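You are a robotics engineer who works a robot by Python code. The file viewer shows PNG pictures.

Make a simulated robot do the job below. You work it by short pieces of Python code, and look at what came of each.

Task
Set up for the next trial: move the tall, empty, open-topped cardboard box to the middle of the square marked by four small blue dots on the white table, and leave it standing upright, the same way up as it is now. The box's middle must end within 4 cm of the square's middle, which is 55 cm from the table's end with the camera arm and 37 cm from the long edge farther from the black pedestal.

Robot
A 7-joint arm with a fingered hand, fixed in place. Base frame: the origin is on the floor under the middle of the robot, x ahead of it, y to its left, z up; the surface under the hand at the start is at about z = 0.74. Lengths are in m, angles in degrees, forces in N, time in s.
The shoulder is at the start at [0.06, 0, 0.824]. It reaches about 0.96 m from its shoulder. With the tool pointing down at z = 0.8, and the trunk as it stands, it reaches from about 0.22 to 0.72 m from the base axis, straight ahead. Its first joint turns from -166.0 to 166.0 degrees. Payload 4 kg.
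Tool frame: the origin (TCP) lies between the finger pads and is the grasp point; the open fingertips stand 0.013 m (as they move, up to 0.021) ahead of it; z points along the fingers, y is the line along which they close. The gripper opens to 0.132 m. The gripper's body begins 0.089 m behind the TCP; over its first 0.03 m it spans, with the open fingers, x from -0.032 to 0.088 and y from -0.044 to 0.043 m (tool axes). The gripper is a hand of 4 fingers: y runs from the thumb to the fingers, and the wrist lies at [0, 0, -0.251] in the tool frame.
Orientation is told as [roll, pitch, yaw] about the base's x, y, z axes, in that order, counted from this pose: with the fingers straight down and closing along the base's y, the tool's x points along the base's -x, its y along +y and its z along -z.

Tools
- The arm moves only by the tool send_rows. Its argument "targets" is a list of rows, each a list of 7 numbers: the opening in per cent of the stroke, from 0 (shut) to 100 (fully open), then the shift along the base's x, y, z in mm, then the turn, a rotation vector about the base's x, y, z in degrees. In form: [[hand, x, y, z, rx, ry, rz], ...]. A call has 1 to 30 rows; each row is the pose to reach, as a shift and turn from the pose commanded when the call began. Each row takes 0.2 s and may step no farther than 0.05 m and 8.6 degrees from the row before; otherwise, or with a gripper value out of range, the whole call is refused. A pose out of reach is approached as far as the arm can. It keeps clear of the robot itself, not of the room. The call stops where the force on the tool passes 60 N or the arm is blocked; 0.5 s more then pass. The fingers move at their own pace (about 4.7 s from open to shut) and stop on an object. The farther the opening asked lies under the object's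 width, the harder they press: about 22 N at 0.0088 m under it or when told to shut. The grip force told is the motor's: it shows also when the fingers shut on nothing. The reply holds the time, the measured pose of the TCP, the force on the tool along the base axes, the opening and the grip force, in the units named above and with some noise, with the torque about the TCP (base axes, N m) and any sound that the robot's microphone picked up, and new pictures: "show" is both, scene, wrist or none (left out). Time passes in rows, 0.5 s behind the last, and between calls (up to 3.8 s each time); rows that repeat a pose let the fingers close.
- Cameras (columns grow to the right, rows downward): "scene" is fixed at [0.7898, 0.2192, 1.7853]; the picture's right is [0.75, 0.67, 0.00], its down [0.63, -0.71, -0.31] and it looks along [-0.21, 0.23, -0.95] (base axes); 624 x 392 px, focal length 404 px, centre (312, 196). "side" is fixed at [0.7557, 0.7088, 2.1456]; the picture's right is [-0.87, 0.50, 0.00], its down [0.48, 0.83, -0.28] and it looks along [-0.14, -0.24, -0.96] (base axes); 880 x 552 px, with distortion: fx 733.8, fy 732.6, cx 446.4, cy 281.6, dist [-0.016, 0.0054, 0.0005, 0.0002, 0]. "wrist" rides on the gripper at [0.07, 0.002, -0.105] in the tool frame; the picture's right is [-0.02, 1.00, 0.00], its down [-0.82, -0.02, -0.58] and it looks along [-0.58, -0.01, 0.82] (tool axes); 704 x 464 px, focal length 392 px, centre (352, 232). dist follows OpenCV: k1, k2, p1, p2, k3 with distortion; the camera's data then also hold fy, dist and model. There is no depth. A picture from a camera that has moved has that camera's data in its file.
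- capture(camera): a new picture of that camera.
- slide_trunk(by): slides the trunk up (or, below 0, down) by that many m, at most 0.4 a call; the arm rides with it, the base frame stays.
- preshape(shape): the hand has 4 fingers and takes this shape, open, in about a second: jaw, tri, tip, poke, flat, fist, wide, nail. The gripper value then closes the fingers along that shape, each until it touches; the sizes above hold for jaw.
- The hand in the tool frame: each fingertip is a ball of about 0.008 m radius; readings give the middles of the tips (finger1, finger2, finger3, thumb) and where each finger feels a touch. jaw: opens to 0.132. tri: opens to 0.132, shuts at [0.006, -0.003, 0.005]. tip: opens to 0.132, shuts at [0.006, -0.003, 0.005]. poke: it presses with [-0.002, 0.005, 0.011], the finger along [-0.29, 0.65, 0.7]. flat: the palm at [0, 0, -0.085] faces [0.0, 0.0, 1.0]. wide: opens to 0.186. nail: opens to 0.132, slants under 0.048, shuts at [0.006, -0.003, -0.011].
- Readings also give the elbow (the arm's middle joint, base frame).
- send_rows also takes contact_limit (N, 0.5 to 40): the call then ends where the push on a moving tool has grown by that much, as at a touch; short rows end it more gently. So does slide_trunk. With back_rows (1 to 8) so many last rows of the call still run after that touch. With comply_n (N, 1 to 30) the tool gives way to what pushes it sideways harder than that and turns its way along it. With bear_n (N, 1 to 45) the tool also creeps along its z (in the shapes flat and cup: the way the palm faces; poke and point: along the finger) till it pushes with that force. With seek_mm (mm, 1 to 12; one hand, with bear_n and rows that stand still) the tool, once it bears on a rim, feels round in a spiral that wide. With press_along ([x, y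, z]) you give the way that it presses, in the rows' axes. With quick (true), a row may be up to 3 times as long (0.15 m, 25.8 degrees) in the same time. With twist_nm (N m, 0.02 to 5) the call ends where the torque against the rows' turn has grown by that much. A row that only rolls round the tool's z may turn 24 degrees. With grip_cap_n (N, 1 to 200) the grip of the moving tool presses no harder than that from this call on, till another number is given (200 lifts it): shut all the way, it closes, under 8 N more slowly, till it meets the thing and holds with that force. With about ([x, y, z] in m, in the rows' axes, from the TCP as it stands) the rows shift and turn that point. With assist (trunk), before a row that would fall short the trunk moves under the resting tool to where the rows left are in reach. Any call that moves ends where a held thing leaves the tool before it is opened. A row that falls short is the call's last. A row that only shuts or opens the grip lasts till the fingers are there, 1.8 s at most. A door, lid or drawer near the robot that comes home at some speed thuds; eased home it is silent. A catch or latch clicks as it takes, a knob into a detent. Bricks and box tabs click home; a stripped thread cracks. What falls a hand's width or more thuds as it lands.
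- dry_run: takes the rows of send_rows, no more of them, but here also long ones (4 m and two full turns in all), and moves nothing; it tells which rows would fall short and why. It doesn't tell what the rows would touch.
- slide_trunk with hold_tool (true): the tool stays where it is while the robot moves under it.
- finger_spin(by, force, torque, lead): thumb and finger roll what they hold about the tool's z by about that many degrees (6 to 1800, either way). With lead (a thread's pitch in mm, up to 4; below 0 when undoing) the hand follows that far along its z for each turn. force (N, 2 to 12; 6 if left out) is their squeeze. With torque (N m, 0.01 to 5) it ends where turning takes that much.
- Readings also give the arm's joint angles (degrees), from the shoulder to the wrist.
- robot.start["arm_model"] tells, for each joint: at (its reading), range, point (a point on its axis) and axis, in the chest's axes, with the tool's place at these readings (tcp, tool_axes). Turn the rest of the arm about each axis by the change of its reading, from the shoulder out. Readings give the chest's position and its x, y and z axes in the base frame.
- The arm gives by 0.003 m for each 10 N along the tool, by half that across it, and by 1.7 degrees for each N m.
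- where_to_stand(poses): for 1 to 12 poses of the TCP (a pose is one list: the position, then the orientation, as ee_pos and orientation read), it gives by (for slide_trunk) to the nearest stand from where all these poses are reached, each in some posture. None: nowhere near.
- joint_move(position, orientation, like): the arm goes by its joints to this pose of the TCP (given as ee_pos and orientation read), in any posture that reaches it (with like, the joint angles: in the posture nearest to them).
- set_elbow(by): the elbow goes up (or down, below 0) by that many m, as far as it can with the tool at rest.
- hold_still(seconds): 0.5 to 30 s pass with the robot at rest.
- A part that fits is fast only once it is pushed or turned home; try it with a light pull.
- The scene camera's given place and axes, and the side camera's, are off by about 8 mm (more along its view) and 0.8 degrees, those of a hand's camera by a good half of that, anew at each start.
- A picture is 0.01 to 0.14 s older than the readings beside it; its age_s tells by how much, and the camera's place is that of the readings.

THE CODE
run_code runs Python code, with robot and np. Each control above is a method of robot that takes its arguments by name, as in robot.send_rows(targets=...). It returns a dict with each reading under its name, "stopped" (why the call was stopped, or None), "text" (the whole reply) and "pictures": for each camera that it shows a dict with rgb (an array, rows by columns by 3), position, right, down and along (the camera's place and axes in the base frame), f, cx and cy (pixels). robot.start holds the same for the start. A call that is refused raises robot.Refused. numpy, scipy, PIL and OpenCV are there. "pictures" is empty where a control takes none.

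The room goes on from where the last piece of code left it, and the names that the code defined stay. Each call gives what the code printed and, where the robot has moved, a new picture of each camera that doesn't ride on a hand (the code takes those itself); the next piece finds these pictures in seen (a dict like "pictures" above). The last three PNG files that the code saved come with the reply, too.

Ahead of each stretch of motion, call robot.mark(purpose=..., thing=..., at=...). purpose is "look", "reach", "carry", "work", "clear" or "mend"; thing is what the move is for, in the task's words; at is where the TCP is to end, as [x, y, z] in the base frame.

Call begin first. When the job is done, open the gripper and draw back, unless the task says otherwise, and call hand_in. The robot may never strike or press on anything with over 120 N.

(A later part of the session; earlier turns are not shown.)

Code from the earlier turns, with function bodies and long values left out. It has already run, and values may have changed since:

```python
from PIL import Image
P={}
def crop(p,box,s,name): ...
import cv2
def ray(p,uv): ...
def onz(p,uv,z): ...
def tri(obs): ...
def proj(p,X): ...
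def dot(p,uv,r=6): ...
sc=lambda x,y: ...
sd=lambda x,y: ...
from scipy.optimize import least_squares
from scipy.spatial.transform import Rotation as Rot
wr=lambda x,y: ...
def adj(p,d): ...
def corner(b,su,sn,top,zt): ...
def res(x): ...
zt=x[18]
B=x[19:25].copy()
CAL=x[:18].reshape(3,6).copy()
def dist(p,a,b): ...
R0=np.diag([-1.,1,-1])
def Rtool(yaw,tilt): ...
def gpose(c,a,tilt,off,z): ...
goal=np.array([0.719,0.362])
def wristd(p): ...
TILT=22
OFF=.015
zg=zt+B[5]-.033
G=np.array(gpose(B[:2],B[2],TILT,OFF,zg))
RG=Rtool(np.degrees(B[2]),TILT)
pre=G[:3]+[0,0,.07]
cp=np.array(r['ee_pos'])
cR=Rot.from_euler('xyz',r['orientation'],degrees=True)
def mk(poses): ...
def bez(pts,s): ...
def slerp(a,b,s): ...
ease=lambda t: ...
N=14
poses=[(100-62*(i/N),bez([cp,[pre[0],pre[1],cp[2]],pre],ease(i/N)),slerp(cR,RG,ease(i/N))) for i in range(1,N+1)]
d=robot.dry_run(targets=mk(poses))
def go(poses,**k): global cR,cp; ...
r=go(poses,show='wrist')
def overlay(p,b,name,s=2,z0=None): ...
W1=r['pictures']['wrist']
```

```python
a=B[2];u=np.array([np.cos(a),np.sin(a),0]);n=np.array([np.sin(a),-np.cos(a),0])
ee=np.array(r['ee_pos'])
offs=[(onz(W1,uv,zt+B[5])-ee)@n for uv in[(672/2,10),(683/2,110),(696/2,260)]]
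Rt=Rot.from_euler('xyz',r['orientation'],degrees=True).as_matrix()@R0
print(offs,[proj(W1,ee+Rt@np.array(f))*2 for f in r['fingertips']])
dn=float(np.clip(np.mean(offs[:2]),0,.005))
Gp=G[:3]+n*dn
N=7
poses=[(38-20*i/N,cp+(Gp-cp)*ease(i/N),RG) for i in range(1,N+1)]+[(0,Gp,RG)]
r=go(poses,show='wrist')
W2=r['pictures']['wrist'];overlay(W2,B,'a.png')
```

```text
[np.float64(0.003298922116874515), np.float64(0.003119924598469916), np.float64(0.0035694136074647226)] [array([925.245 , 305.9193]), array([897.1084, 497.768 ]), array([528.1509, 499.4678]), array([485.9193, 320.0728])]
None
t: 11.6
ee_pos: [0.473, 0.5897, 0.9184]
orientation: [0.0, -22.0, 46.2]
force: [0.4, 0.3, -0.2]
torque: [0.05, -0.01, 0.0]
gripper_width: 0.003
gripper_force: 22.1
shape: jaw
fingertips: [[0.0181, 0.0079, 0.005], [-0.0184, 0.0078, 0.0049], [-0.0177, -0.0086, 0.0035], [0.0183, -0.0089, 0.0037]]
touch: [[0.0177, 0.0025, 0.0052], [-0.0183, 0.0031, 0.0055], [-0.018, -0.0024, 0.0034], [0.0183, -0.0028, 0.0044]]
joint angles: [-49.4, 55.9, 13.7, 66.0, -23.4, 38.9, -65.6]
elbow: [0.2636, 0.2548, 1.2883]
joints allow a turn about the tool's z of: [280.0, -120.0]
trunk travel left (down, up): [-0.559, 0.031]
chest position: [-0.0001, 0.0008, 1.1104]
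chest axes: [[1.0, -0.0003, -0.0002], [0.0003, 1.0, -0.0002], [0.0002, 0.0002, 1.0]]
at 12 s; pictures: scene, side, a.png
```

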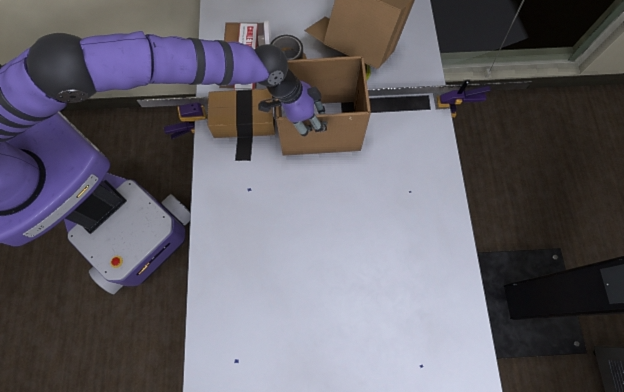

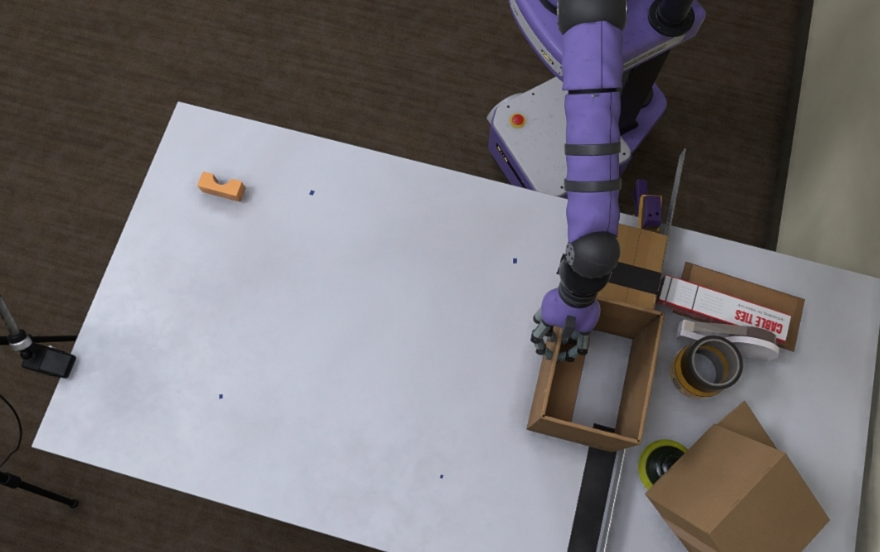

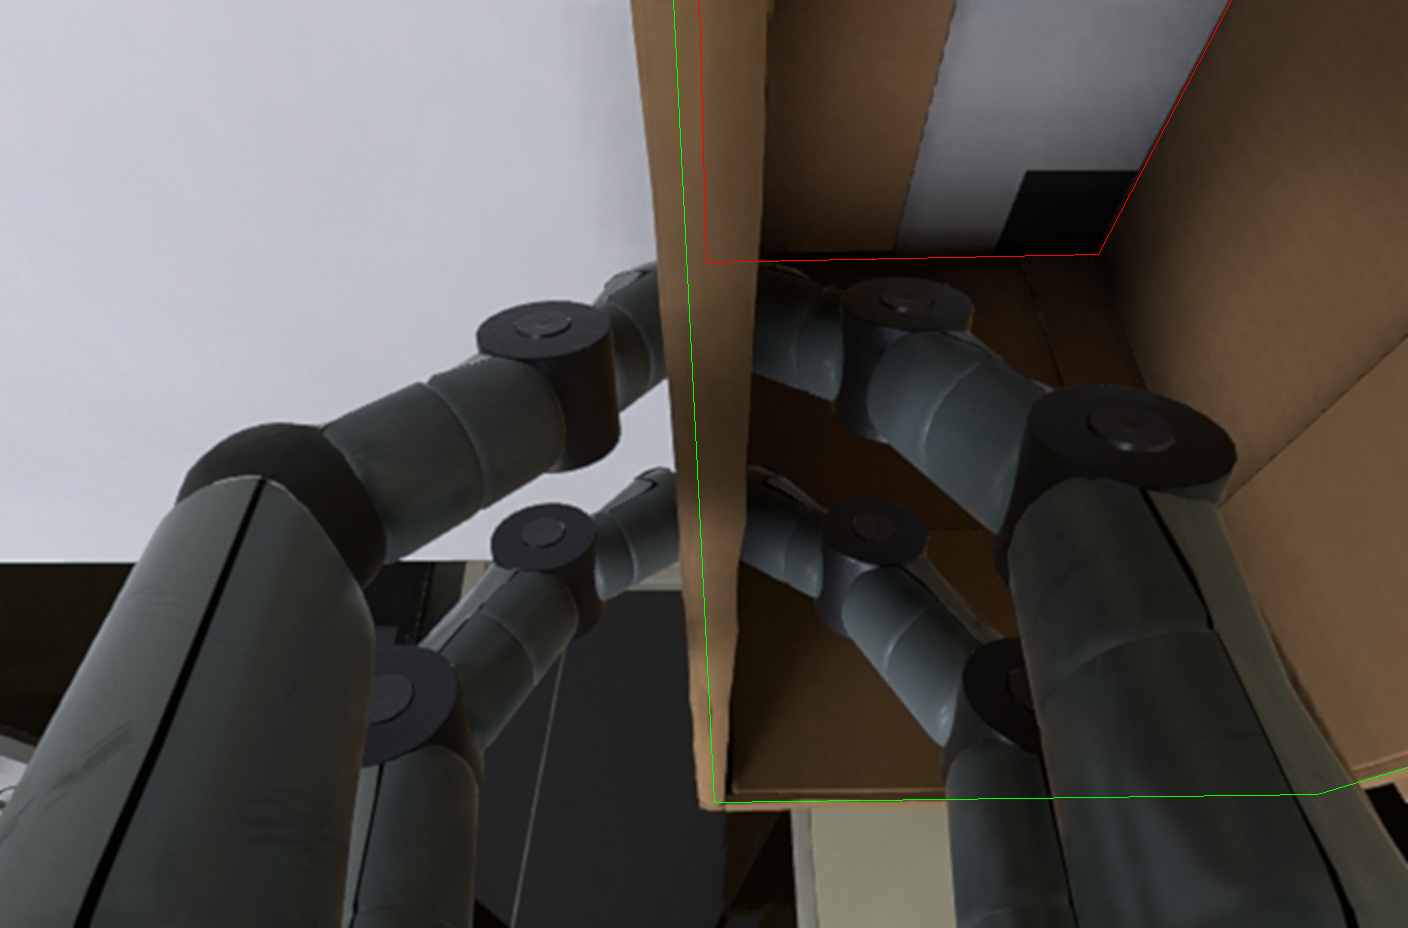

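```python
AG=np.radians(35)
Rz=Rot.from_euler('z',AG-B[2])
E=np.r_[goal,0]+Rz.apply(Gp-np.r_[B[:2],0]);RE=Rz*RG
print(E,robot.dry_run(targets=mk([(0,Gp+[0,0,.04],RG),(0,E+[0,0,.04],RE),(0,E,RE),(0,E+[0,0,.08],RE)]))['text'])
robot.mark(purpose='carry',thing='tall open-topped cardboard box',at=[float(v) for v in E])
L=Gp+n*.04+u*.005+[0,0,.04]
N=8
poses=[(0,bez([Gp,Gp+[0,0,.035]+u*.003,L],ease(i/N)),RG) for i in range(1,N+1)]
r=go(poses,show='wrist')
W3=r['pictures']['wrist'];b=B.copy();b[:2]+=(L-Gp)[:2];overlay(W3,b,'a.png',z0=zt+.04)
```

```text
[0.7531 0.2872 0.9181] every row is in reach
fingertips at the last pose, as now bent (base frame): [[0.736, 0.287, 0.987], [0.763, 0.306, 1.001], [0.772, 0.293, 1.002], [0.745, 0.273, 0.988]]
None
t: 13.6
ee_pos: [0.5044, 0.5663, 0.959]
orientation: [-0.1, -21.7, 46.4]
force: [-0.6, -0.3, -1.5]
torque: [-0.06, -0.05, -0.01]
gripper_width: 0.0032
gripper_force: 21.6
shape: jaw
fingertips: [[0.0181, 0.0079, 0.005], [-0.0184, 0.0078, 0.0049], [-0.0177, -0.0086, 0.0035], [0.0183, -0.0089, 0.0037]]
touch: [[0.0183, 0.0034, 0.0052], [-0.0185, 0.0024, 0.0046], [-0.0172, -0.003, 0.0049], [0.0181, -0.0033, 0.0041]]
joint angles: [-44.6, 52.8, 16.0, 65.0, -22.1, 43.0, -70.8]
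elbow: [0.2779, 0.229, 1.3031]
joints allow a turn about the tool's z of: [280.0, -120.0]
trunk travel left (down, up): [-0.559, 0.031]
chest position: [-0.0, 0.0008, 1.1104]
chest axes: [[1.0, -0.0001, -0.0004], [0.0001, 1.0, -0.0002], [0.0004, 0.0002, 1.0]]
at 14 s; pictures: scene, side, a.png
```

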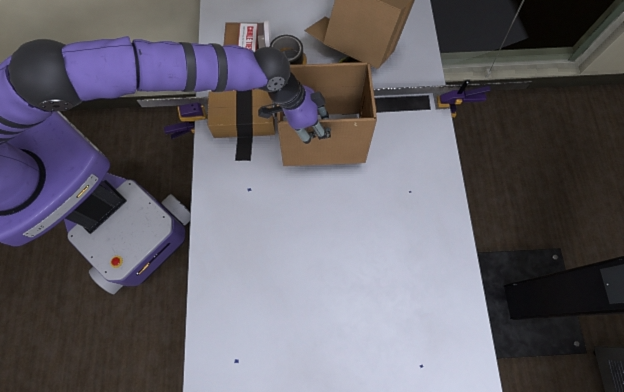

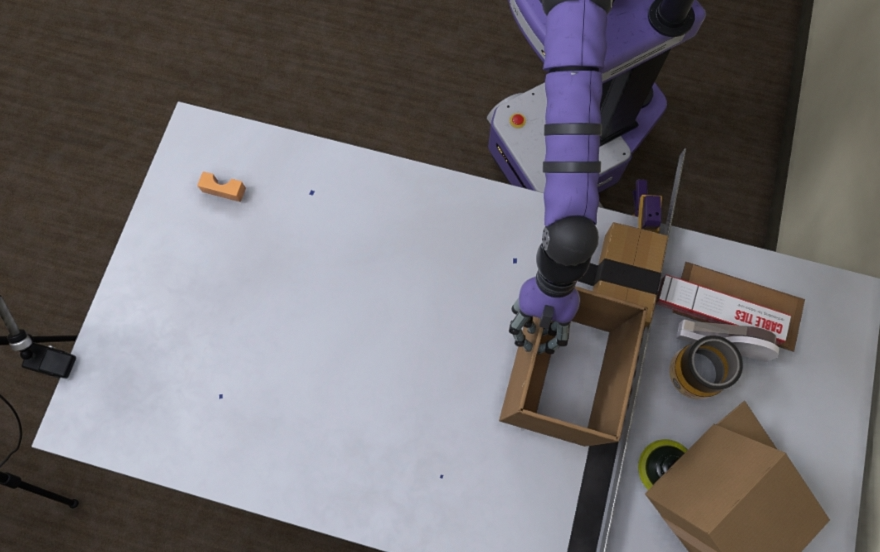

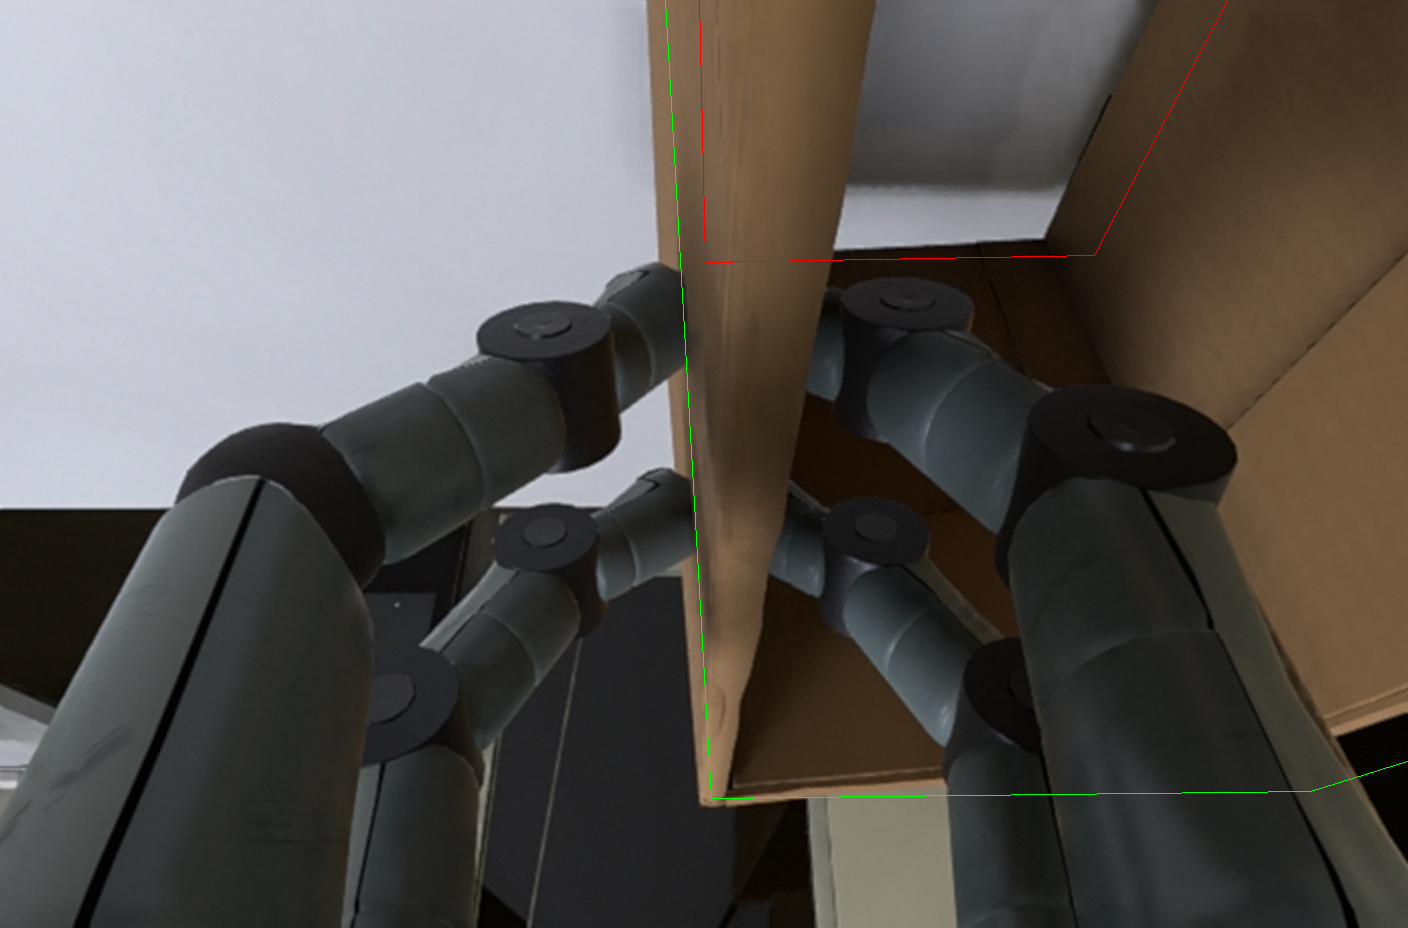

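```python
def fit_hang(W,ee,eR,obs):
    # obs: list of (point at grasp time in base, pixel now); rotation about the pinch
    e0=np.array([0.473,0.5897,0.9184]);Rg=Rot.from_euler('xyz',[0,-22,46.2],degrees=True)
    piv=np.array([0,0,-.005])
    def f(w):
        return np.concatenate([proj(W,ee+eR.apply(piv+Rot.from_rotvec([w[0],w[1],0]).apply(Rg.inv().apply(X-e0)-piv)))-np.array(uv) for X,uv in obs])
    s=least_squares(f,[0,0]);return s.x,s.fun
X1=onz(W2,(1099/2,254/2),zt);X2=onz(W2,(702/2,808/2),zt+B[5])
w,fr=fit_hang(W3,np.array(r['ee_pos']),Rot.from_euler('xyz',r['orientation'],degrees=True),[(X1,(1045/2,238/2)),(X2,(702/2,804/2))])
print(np.degrees(w),fr)
assert np.abs(np.degrees(w)).max()<8
RE2=RE*Rot.from_rotvec([w[0],w[1],0]).inv()
over=E+[0,0,.022]
N=20
poses=[(0,bez([L,L+n*.15+u*.005+[0,0,.005],E-n*.03+[0,0,.05],over],ease(i/N)),slerp(RG,RE2,ease(i/N))) for i in range(1,N+1)]
d=robot.dry_run(targets=mk(poses+[(0,E,RE2)]))['text'];print(d)
assert d.startswith('every')
r=go(poses,show='wrist')
BG=B.copy();BG[:2]=goal;BG[2]=AG
W4=r['pictures']['wrist'];overlay(W4,BG,'a.png',z0=zt+.022)
```

```text
[-4.9016  0.2682] [-0.0595  0.75   -1.0579 -0.7936]
every row is in reach
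fingertips at the last pose, as now bent (base frame): [[0.736, 0.287, 0.908], [0.763, 0.306, 0.922], [0.772, 0.293, 0.921], [0.745, 0.274, 0.908]]
None
t: 18.0
ee_pos: [0.7524, 0.2893, 0.9408]
orientation: [4.6, -22.3, 35.0]
force: [-0.8, 0.1, -1.3]
torque: [-0.06, -0.02, -0.03]
gripper_width: 0.0032
gripper_force: 22.2
shape: jaw
fingertips: [[0.0181, 0.0079, 0.005], [-0.0184, 0.0078, 0.0049], [-0.0177, -0.0086, 0.0035], [0.0183, -0.0089, 0.0037]]
touch: [[0.0183, 0.0029, 0.0044], [-0.0185, 0.0024, 0.004], [-0.0181, -0.0023, 0.0055], [0.0184, -0.0029, 0.0054]]
joint angles: [-9.2, 62.9, 25.4, 50.4, -15.1, 49.3, -100.8]
elbow: [0.3977, 0.0699, 1.2513]
joints allow a turn about the tool's z of: [300.0, -80.0]
trunk travel left (down, up): [-0.559, 0.031]
chest position: [-0.0001, 0.0008, 1.1104]
chest axes: [[1.0, -0.0001, -0.0004], [0.0001, 1.0, -0.0001], [0.0004, 0.0001, 1.0]]
at 18 s; pictures: scene, side, a.png
```

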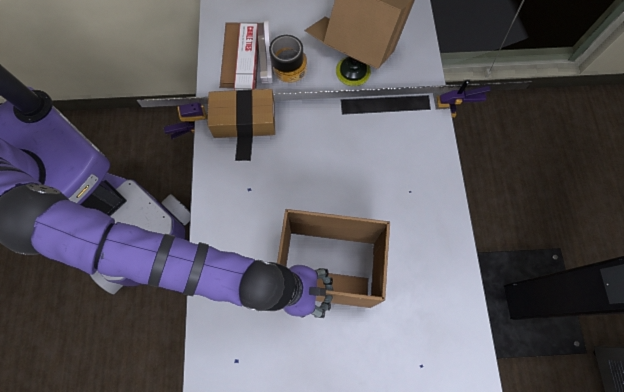

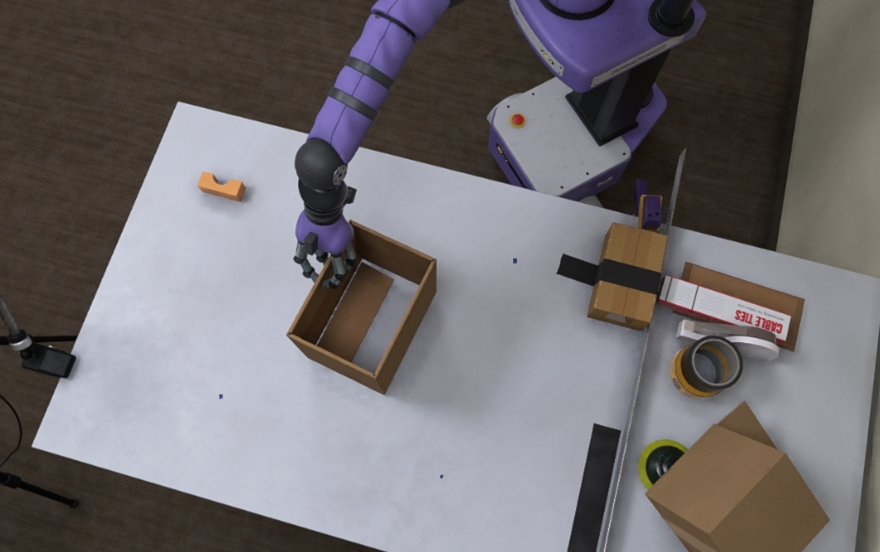

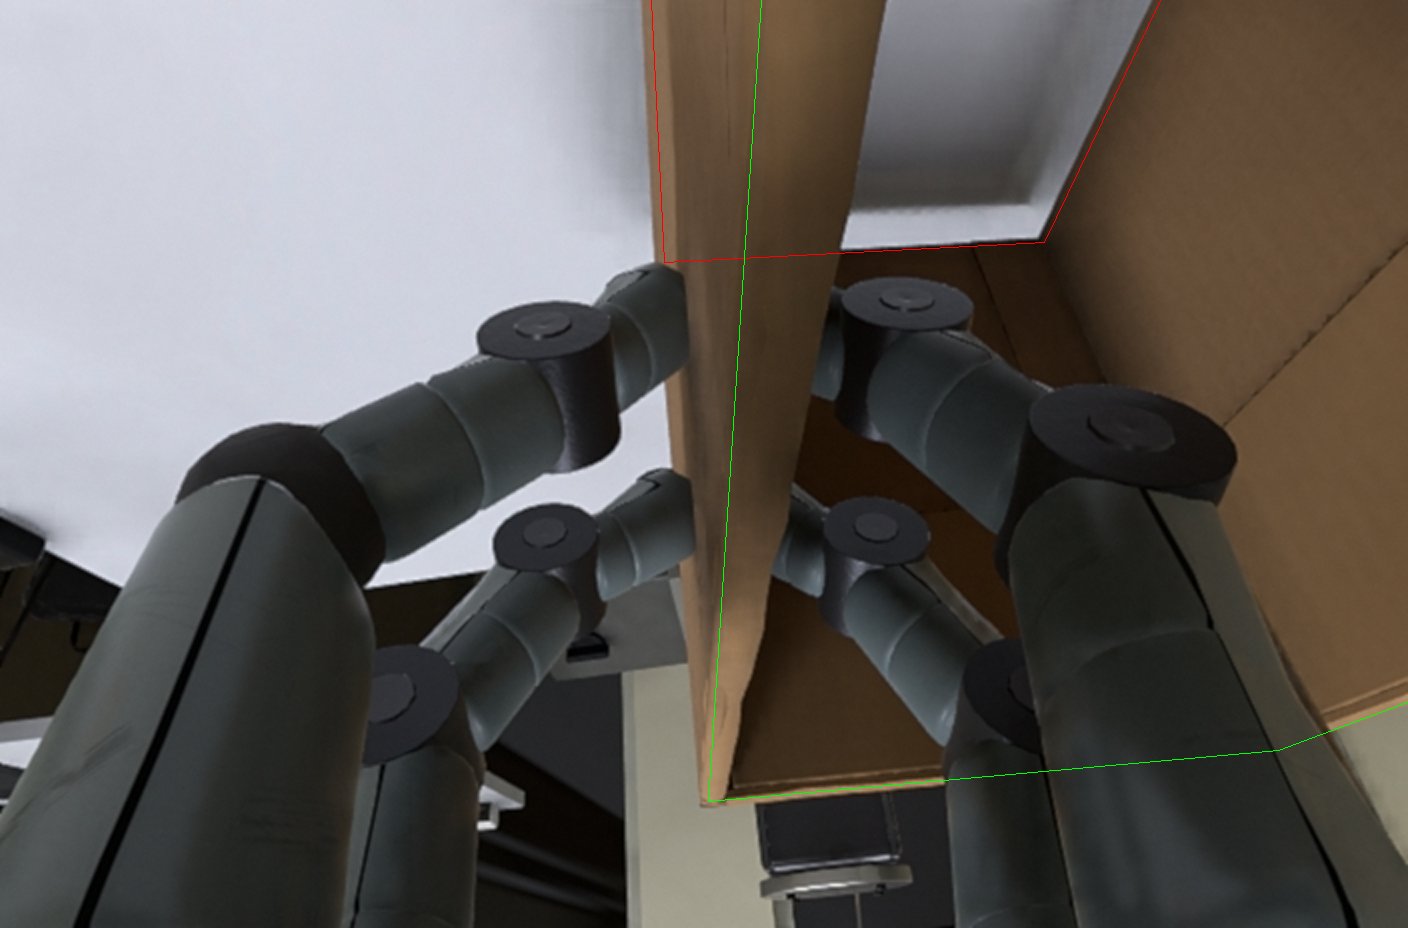

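```python
tgt=E+[0,0,-.002];N=7
poses=[(0,over+(tgt-over)*np.sin(np.pi/2*i/N),RE2) for i in range(1,N+1)]
r=go(poses,contact_limit=4,show='wrist')
overlay(r['pictures']['wrist'],BG,'a.png')
```

```text
None
t: 19.6
ee_pos: [0.7533, 0.2898, 0.9171]
orientation: [5.1, -22.2, 34.9]
force: [-0.2, -0.1, 0.5]
torque: [-0.03, -0.03, -0.01]
gripper_width: 0.0032
gripper_force: 21.9
shape: jaw
fingertips: [[0.0181, 0.0079, 0.005], [-0.0184, 0.0078, 0.0049], [-0.0177, -0.0086, 0.0035], [0.0183, -0.0089, 0.0037]]
touch: [[0.018, 0.0033, 0.0052], [-0.018, 0.0032, 0.0036], [-0.0175, -0.0028, 0.0055], [0.0179, -0.0027, 0.0051]]
joint angles: [-9.0, 64.7, 25.4, 50.9, -15.1, 47.2, -101.1]
elbow: [0.4026, 0.0686, 1.2362]
joints allow a turn about the tool's z of: [300.0, -80.0]
trunk travel left (down, up): [-0.559, 0.031]
chest position: [-0.0002, 0.0007, 1.1104]
chest axes: [[1.0, -0.0001, -0.0002], [0.0001, 1.0, -0.0001], [0.0002, 0.0001, 1.0]]
at 20 s; pictures: scene, side, a.png
```

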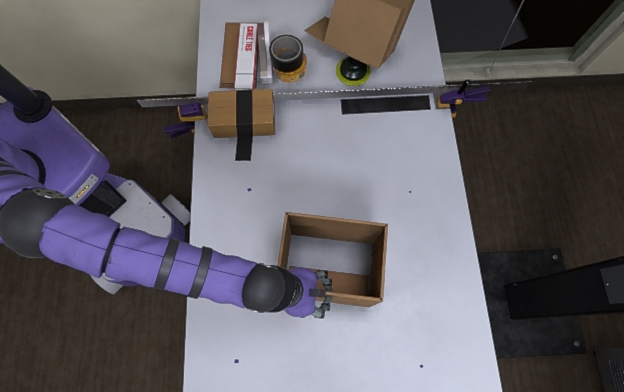

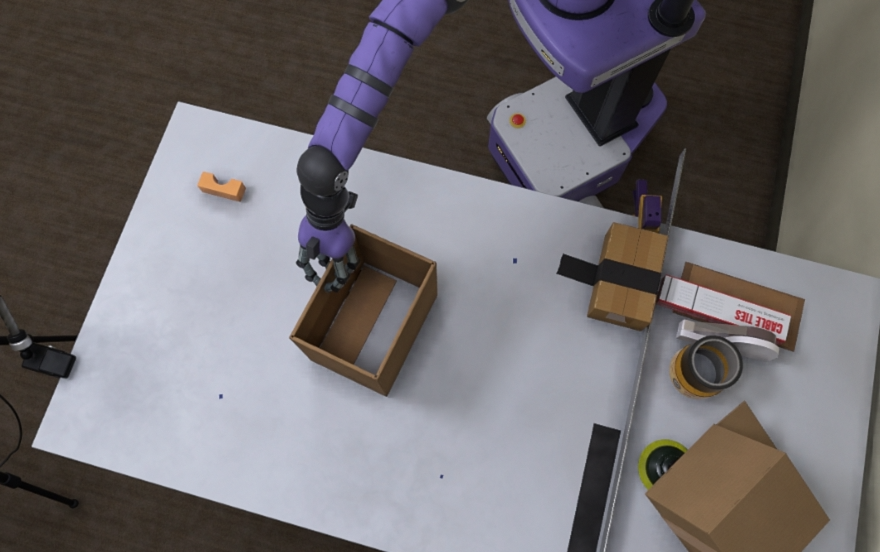

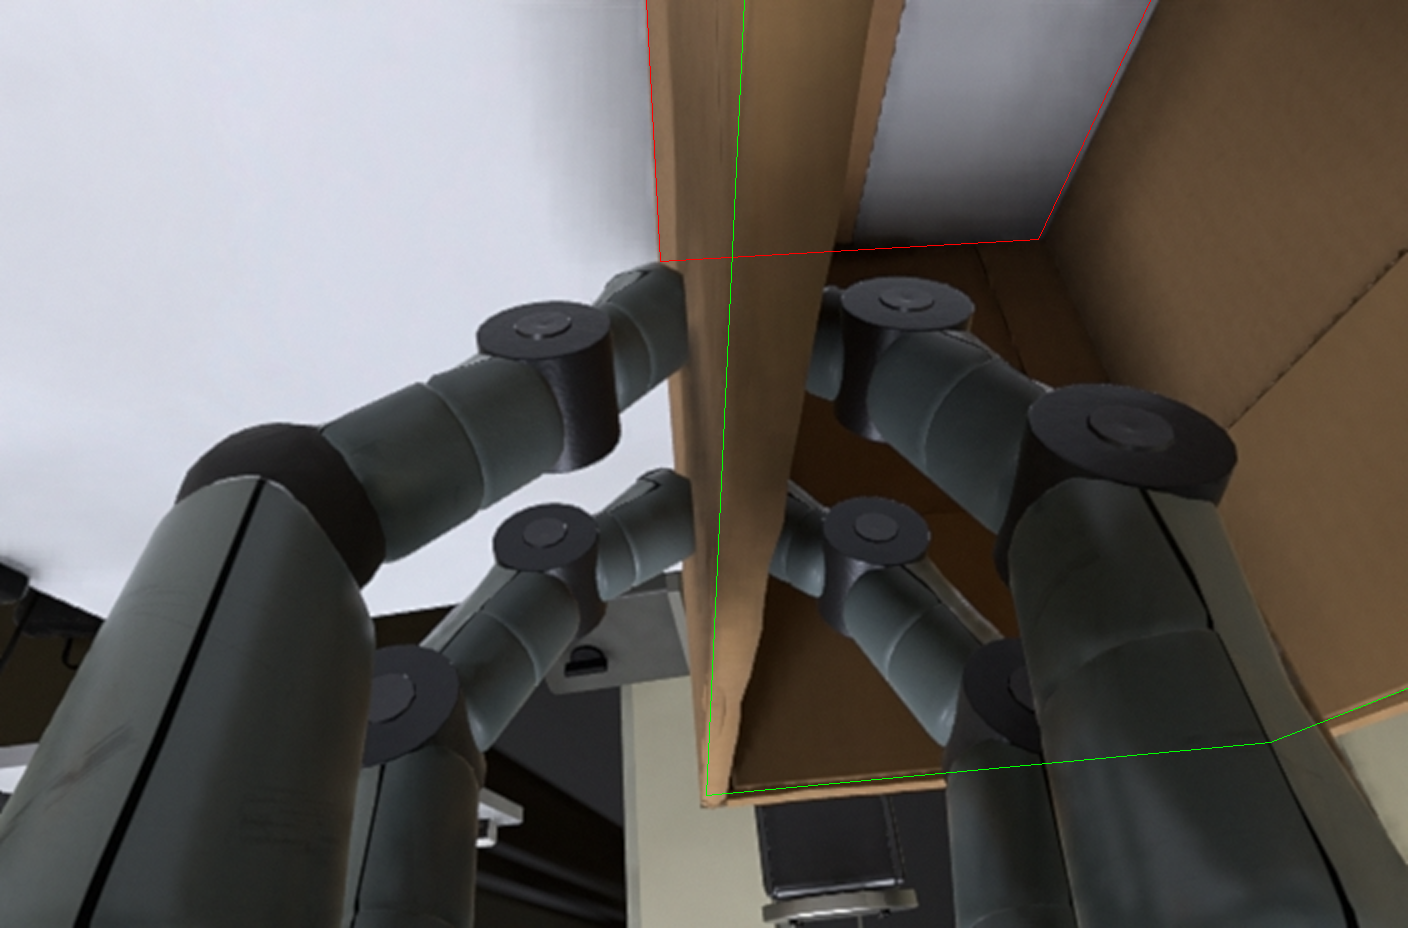

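```python
end=tgt+[-.17,-.08,.17]
robot.mark(purpose='clear',thing='tall open-topped cardboard box',at=[float(v) for v in end])
N=16
poses=[(25,tgt,RE2)]+[(25+75*i/N,bez([tgt,tgt+[0,0,.09],tgt+[-.03,-.02,.16],end],ease(i/N)),RE2) for i in range(1,N+1)]
d=robot.dry_run(targets=mk(poses))['text'];print(d);assert d.startswith('every')
r=go(poses,show='wrist')
F={c:robot.capture(camera=c)['pictures'][c] for c in('scene','side')}
overlay(adj(F['scene'],CAL[0]),BG,'a.png');overlay(adj(F['side'],CAL[1]),BG,'b.png')
df=np.abs(np.asarray(F['side']['rgb']).astype(int)-np.asarray(P['side']['rgb']).astype(int))
Image.fromarray(np.clip(df*3,0,255).astype('uint8')).save('c.png')
```

```text
every row is in reach
fingertips at the last pose, as now bent (base frame): [[0.566, 0.207, 1.076], [0.593, 0.226, 1.09], [0.602, 0.213, 1.089], [0.575, 0.194, 1.076]]
None
t: 24.5
ee_pos: [0.5823, 0.2101, 1.0859]
orientation: [5.1, -22.2, 34.9]
force: [-0.9, -0.2, -0.5]
torque: [0.0, -0.02, 0.0]
gripper_width: 0.1308
gripper_force: 0.0
shape: jaw
fingertips: [[0.0188, 0.074, 0.005], [-0.0183, 0.0743, 0.005], [-0.0184, -0.074, 0.0058], [0.0181, -0.0732, 0.0053]]
joint angles: [8.2, 24.0, 32.8, 97.7, -3.2, 41.4, -103.9]
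elbow: [0.2414, -0.0053, 1.4379]
joints allow a turn about the tool's z of: [320.0, -110.0]
trunk travel left (down, up): [-0.559, 0.031]
chest position: [0.0013, 0.0004, 1.1137]
chest axes: [[1.0, -0.0001, -0.0002], [0.0001, 1.0, 0.0], [0.0002, 0.0, 1.0]]
at 25 s; pictures: scene, side, a.png, b.png, c.png
```

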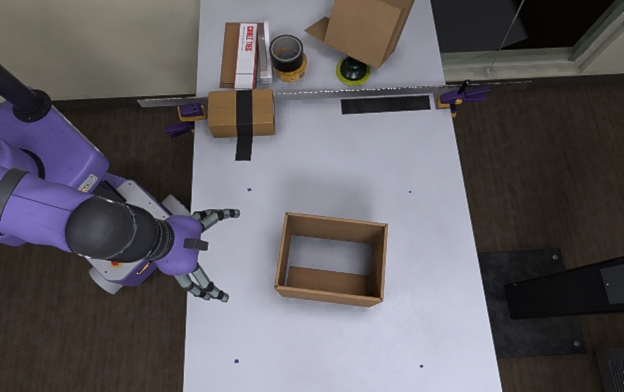

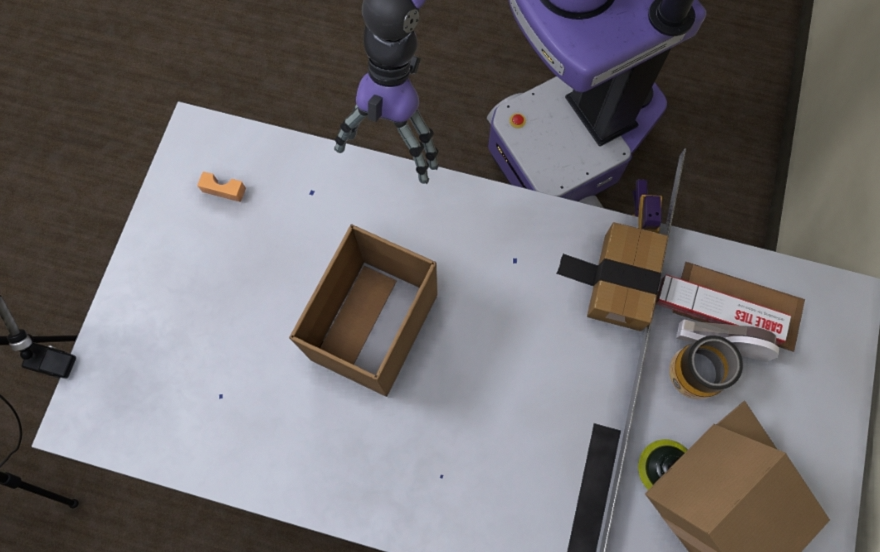

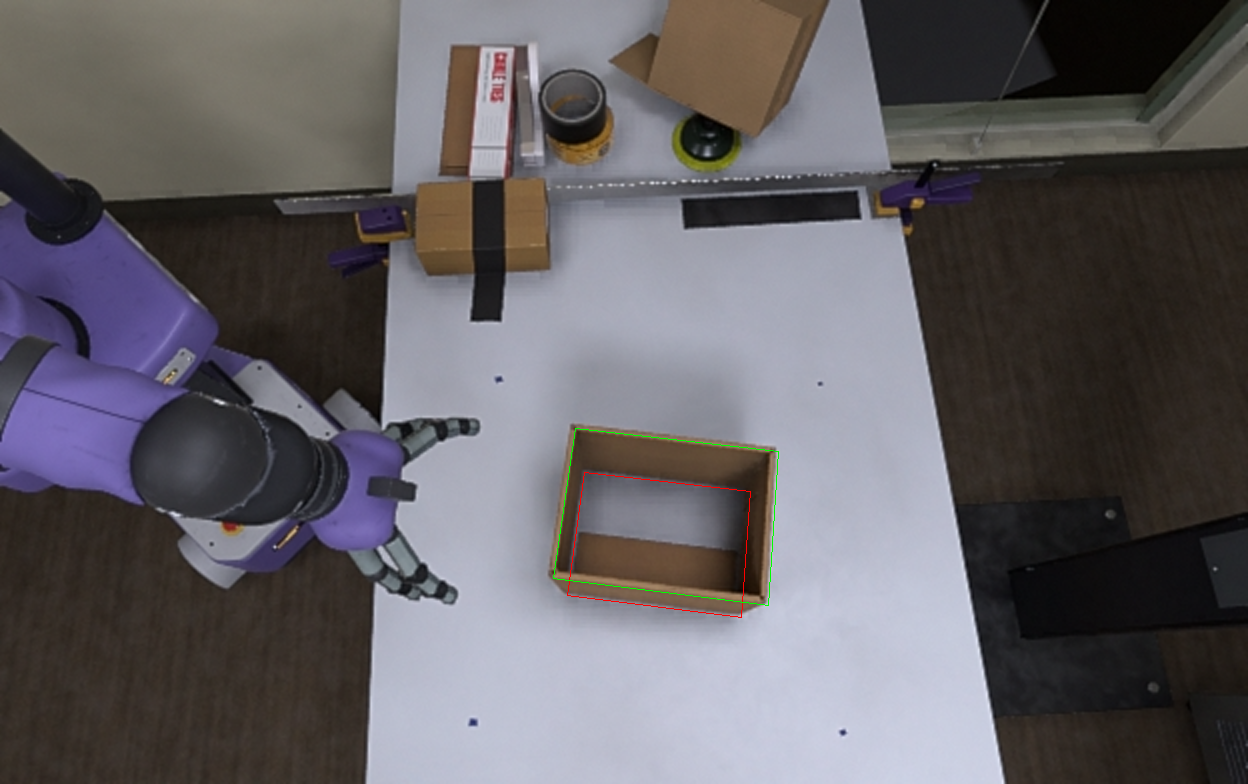

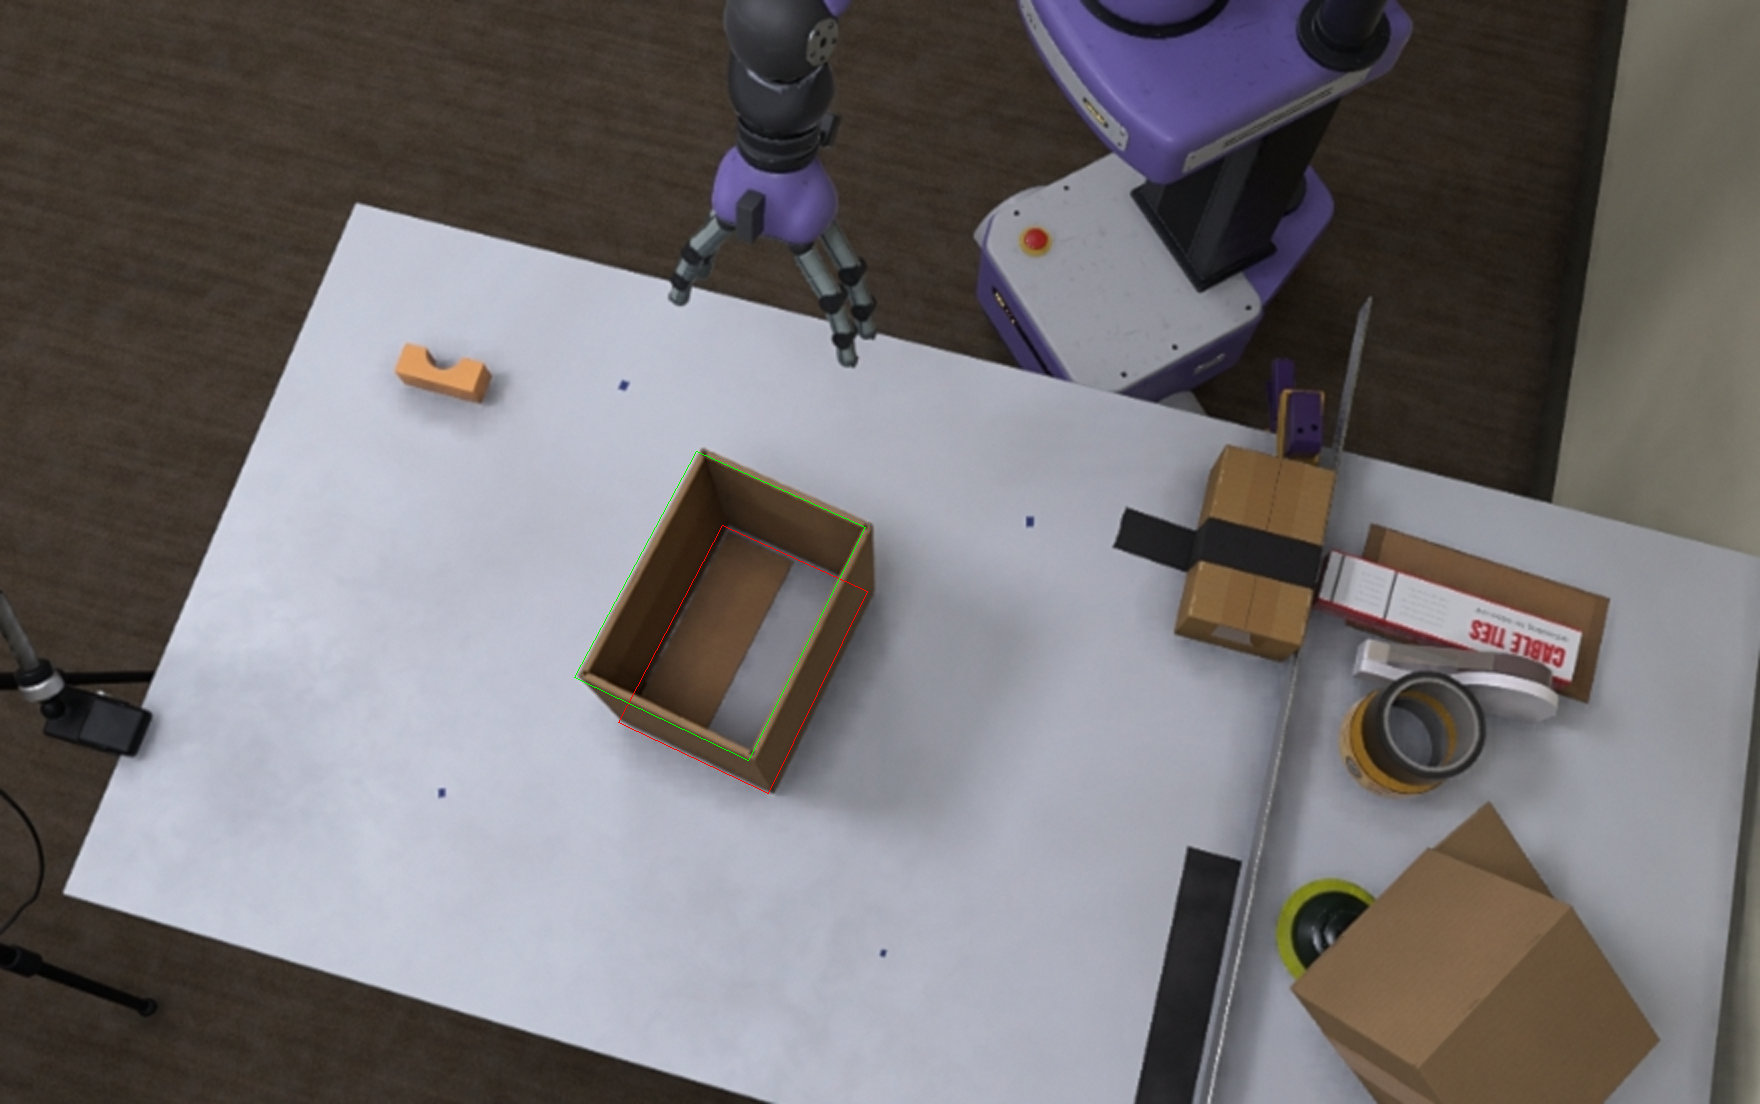

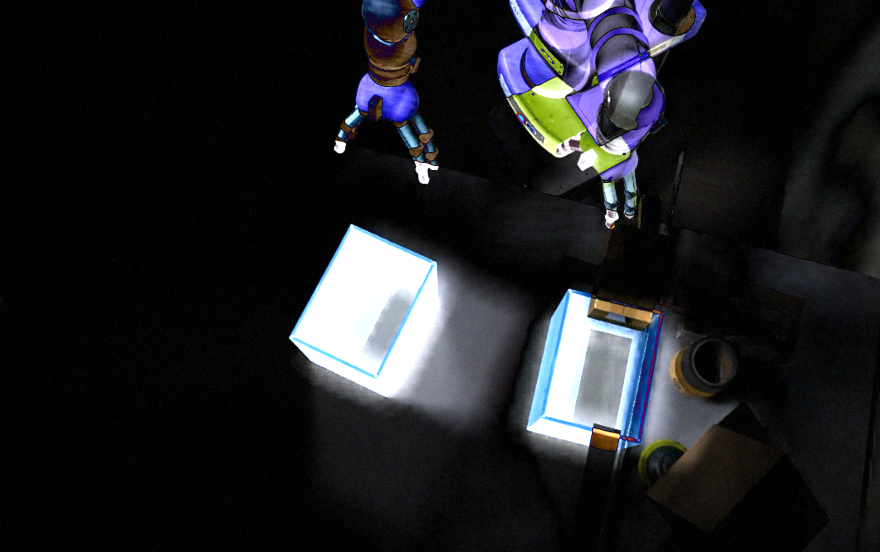

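Request:
hand_in()

```text
Handed in.
```

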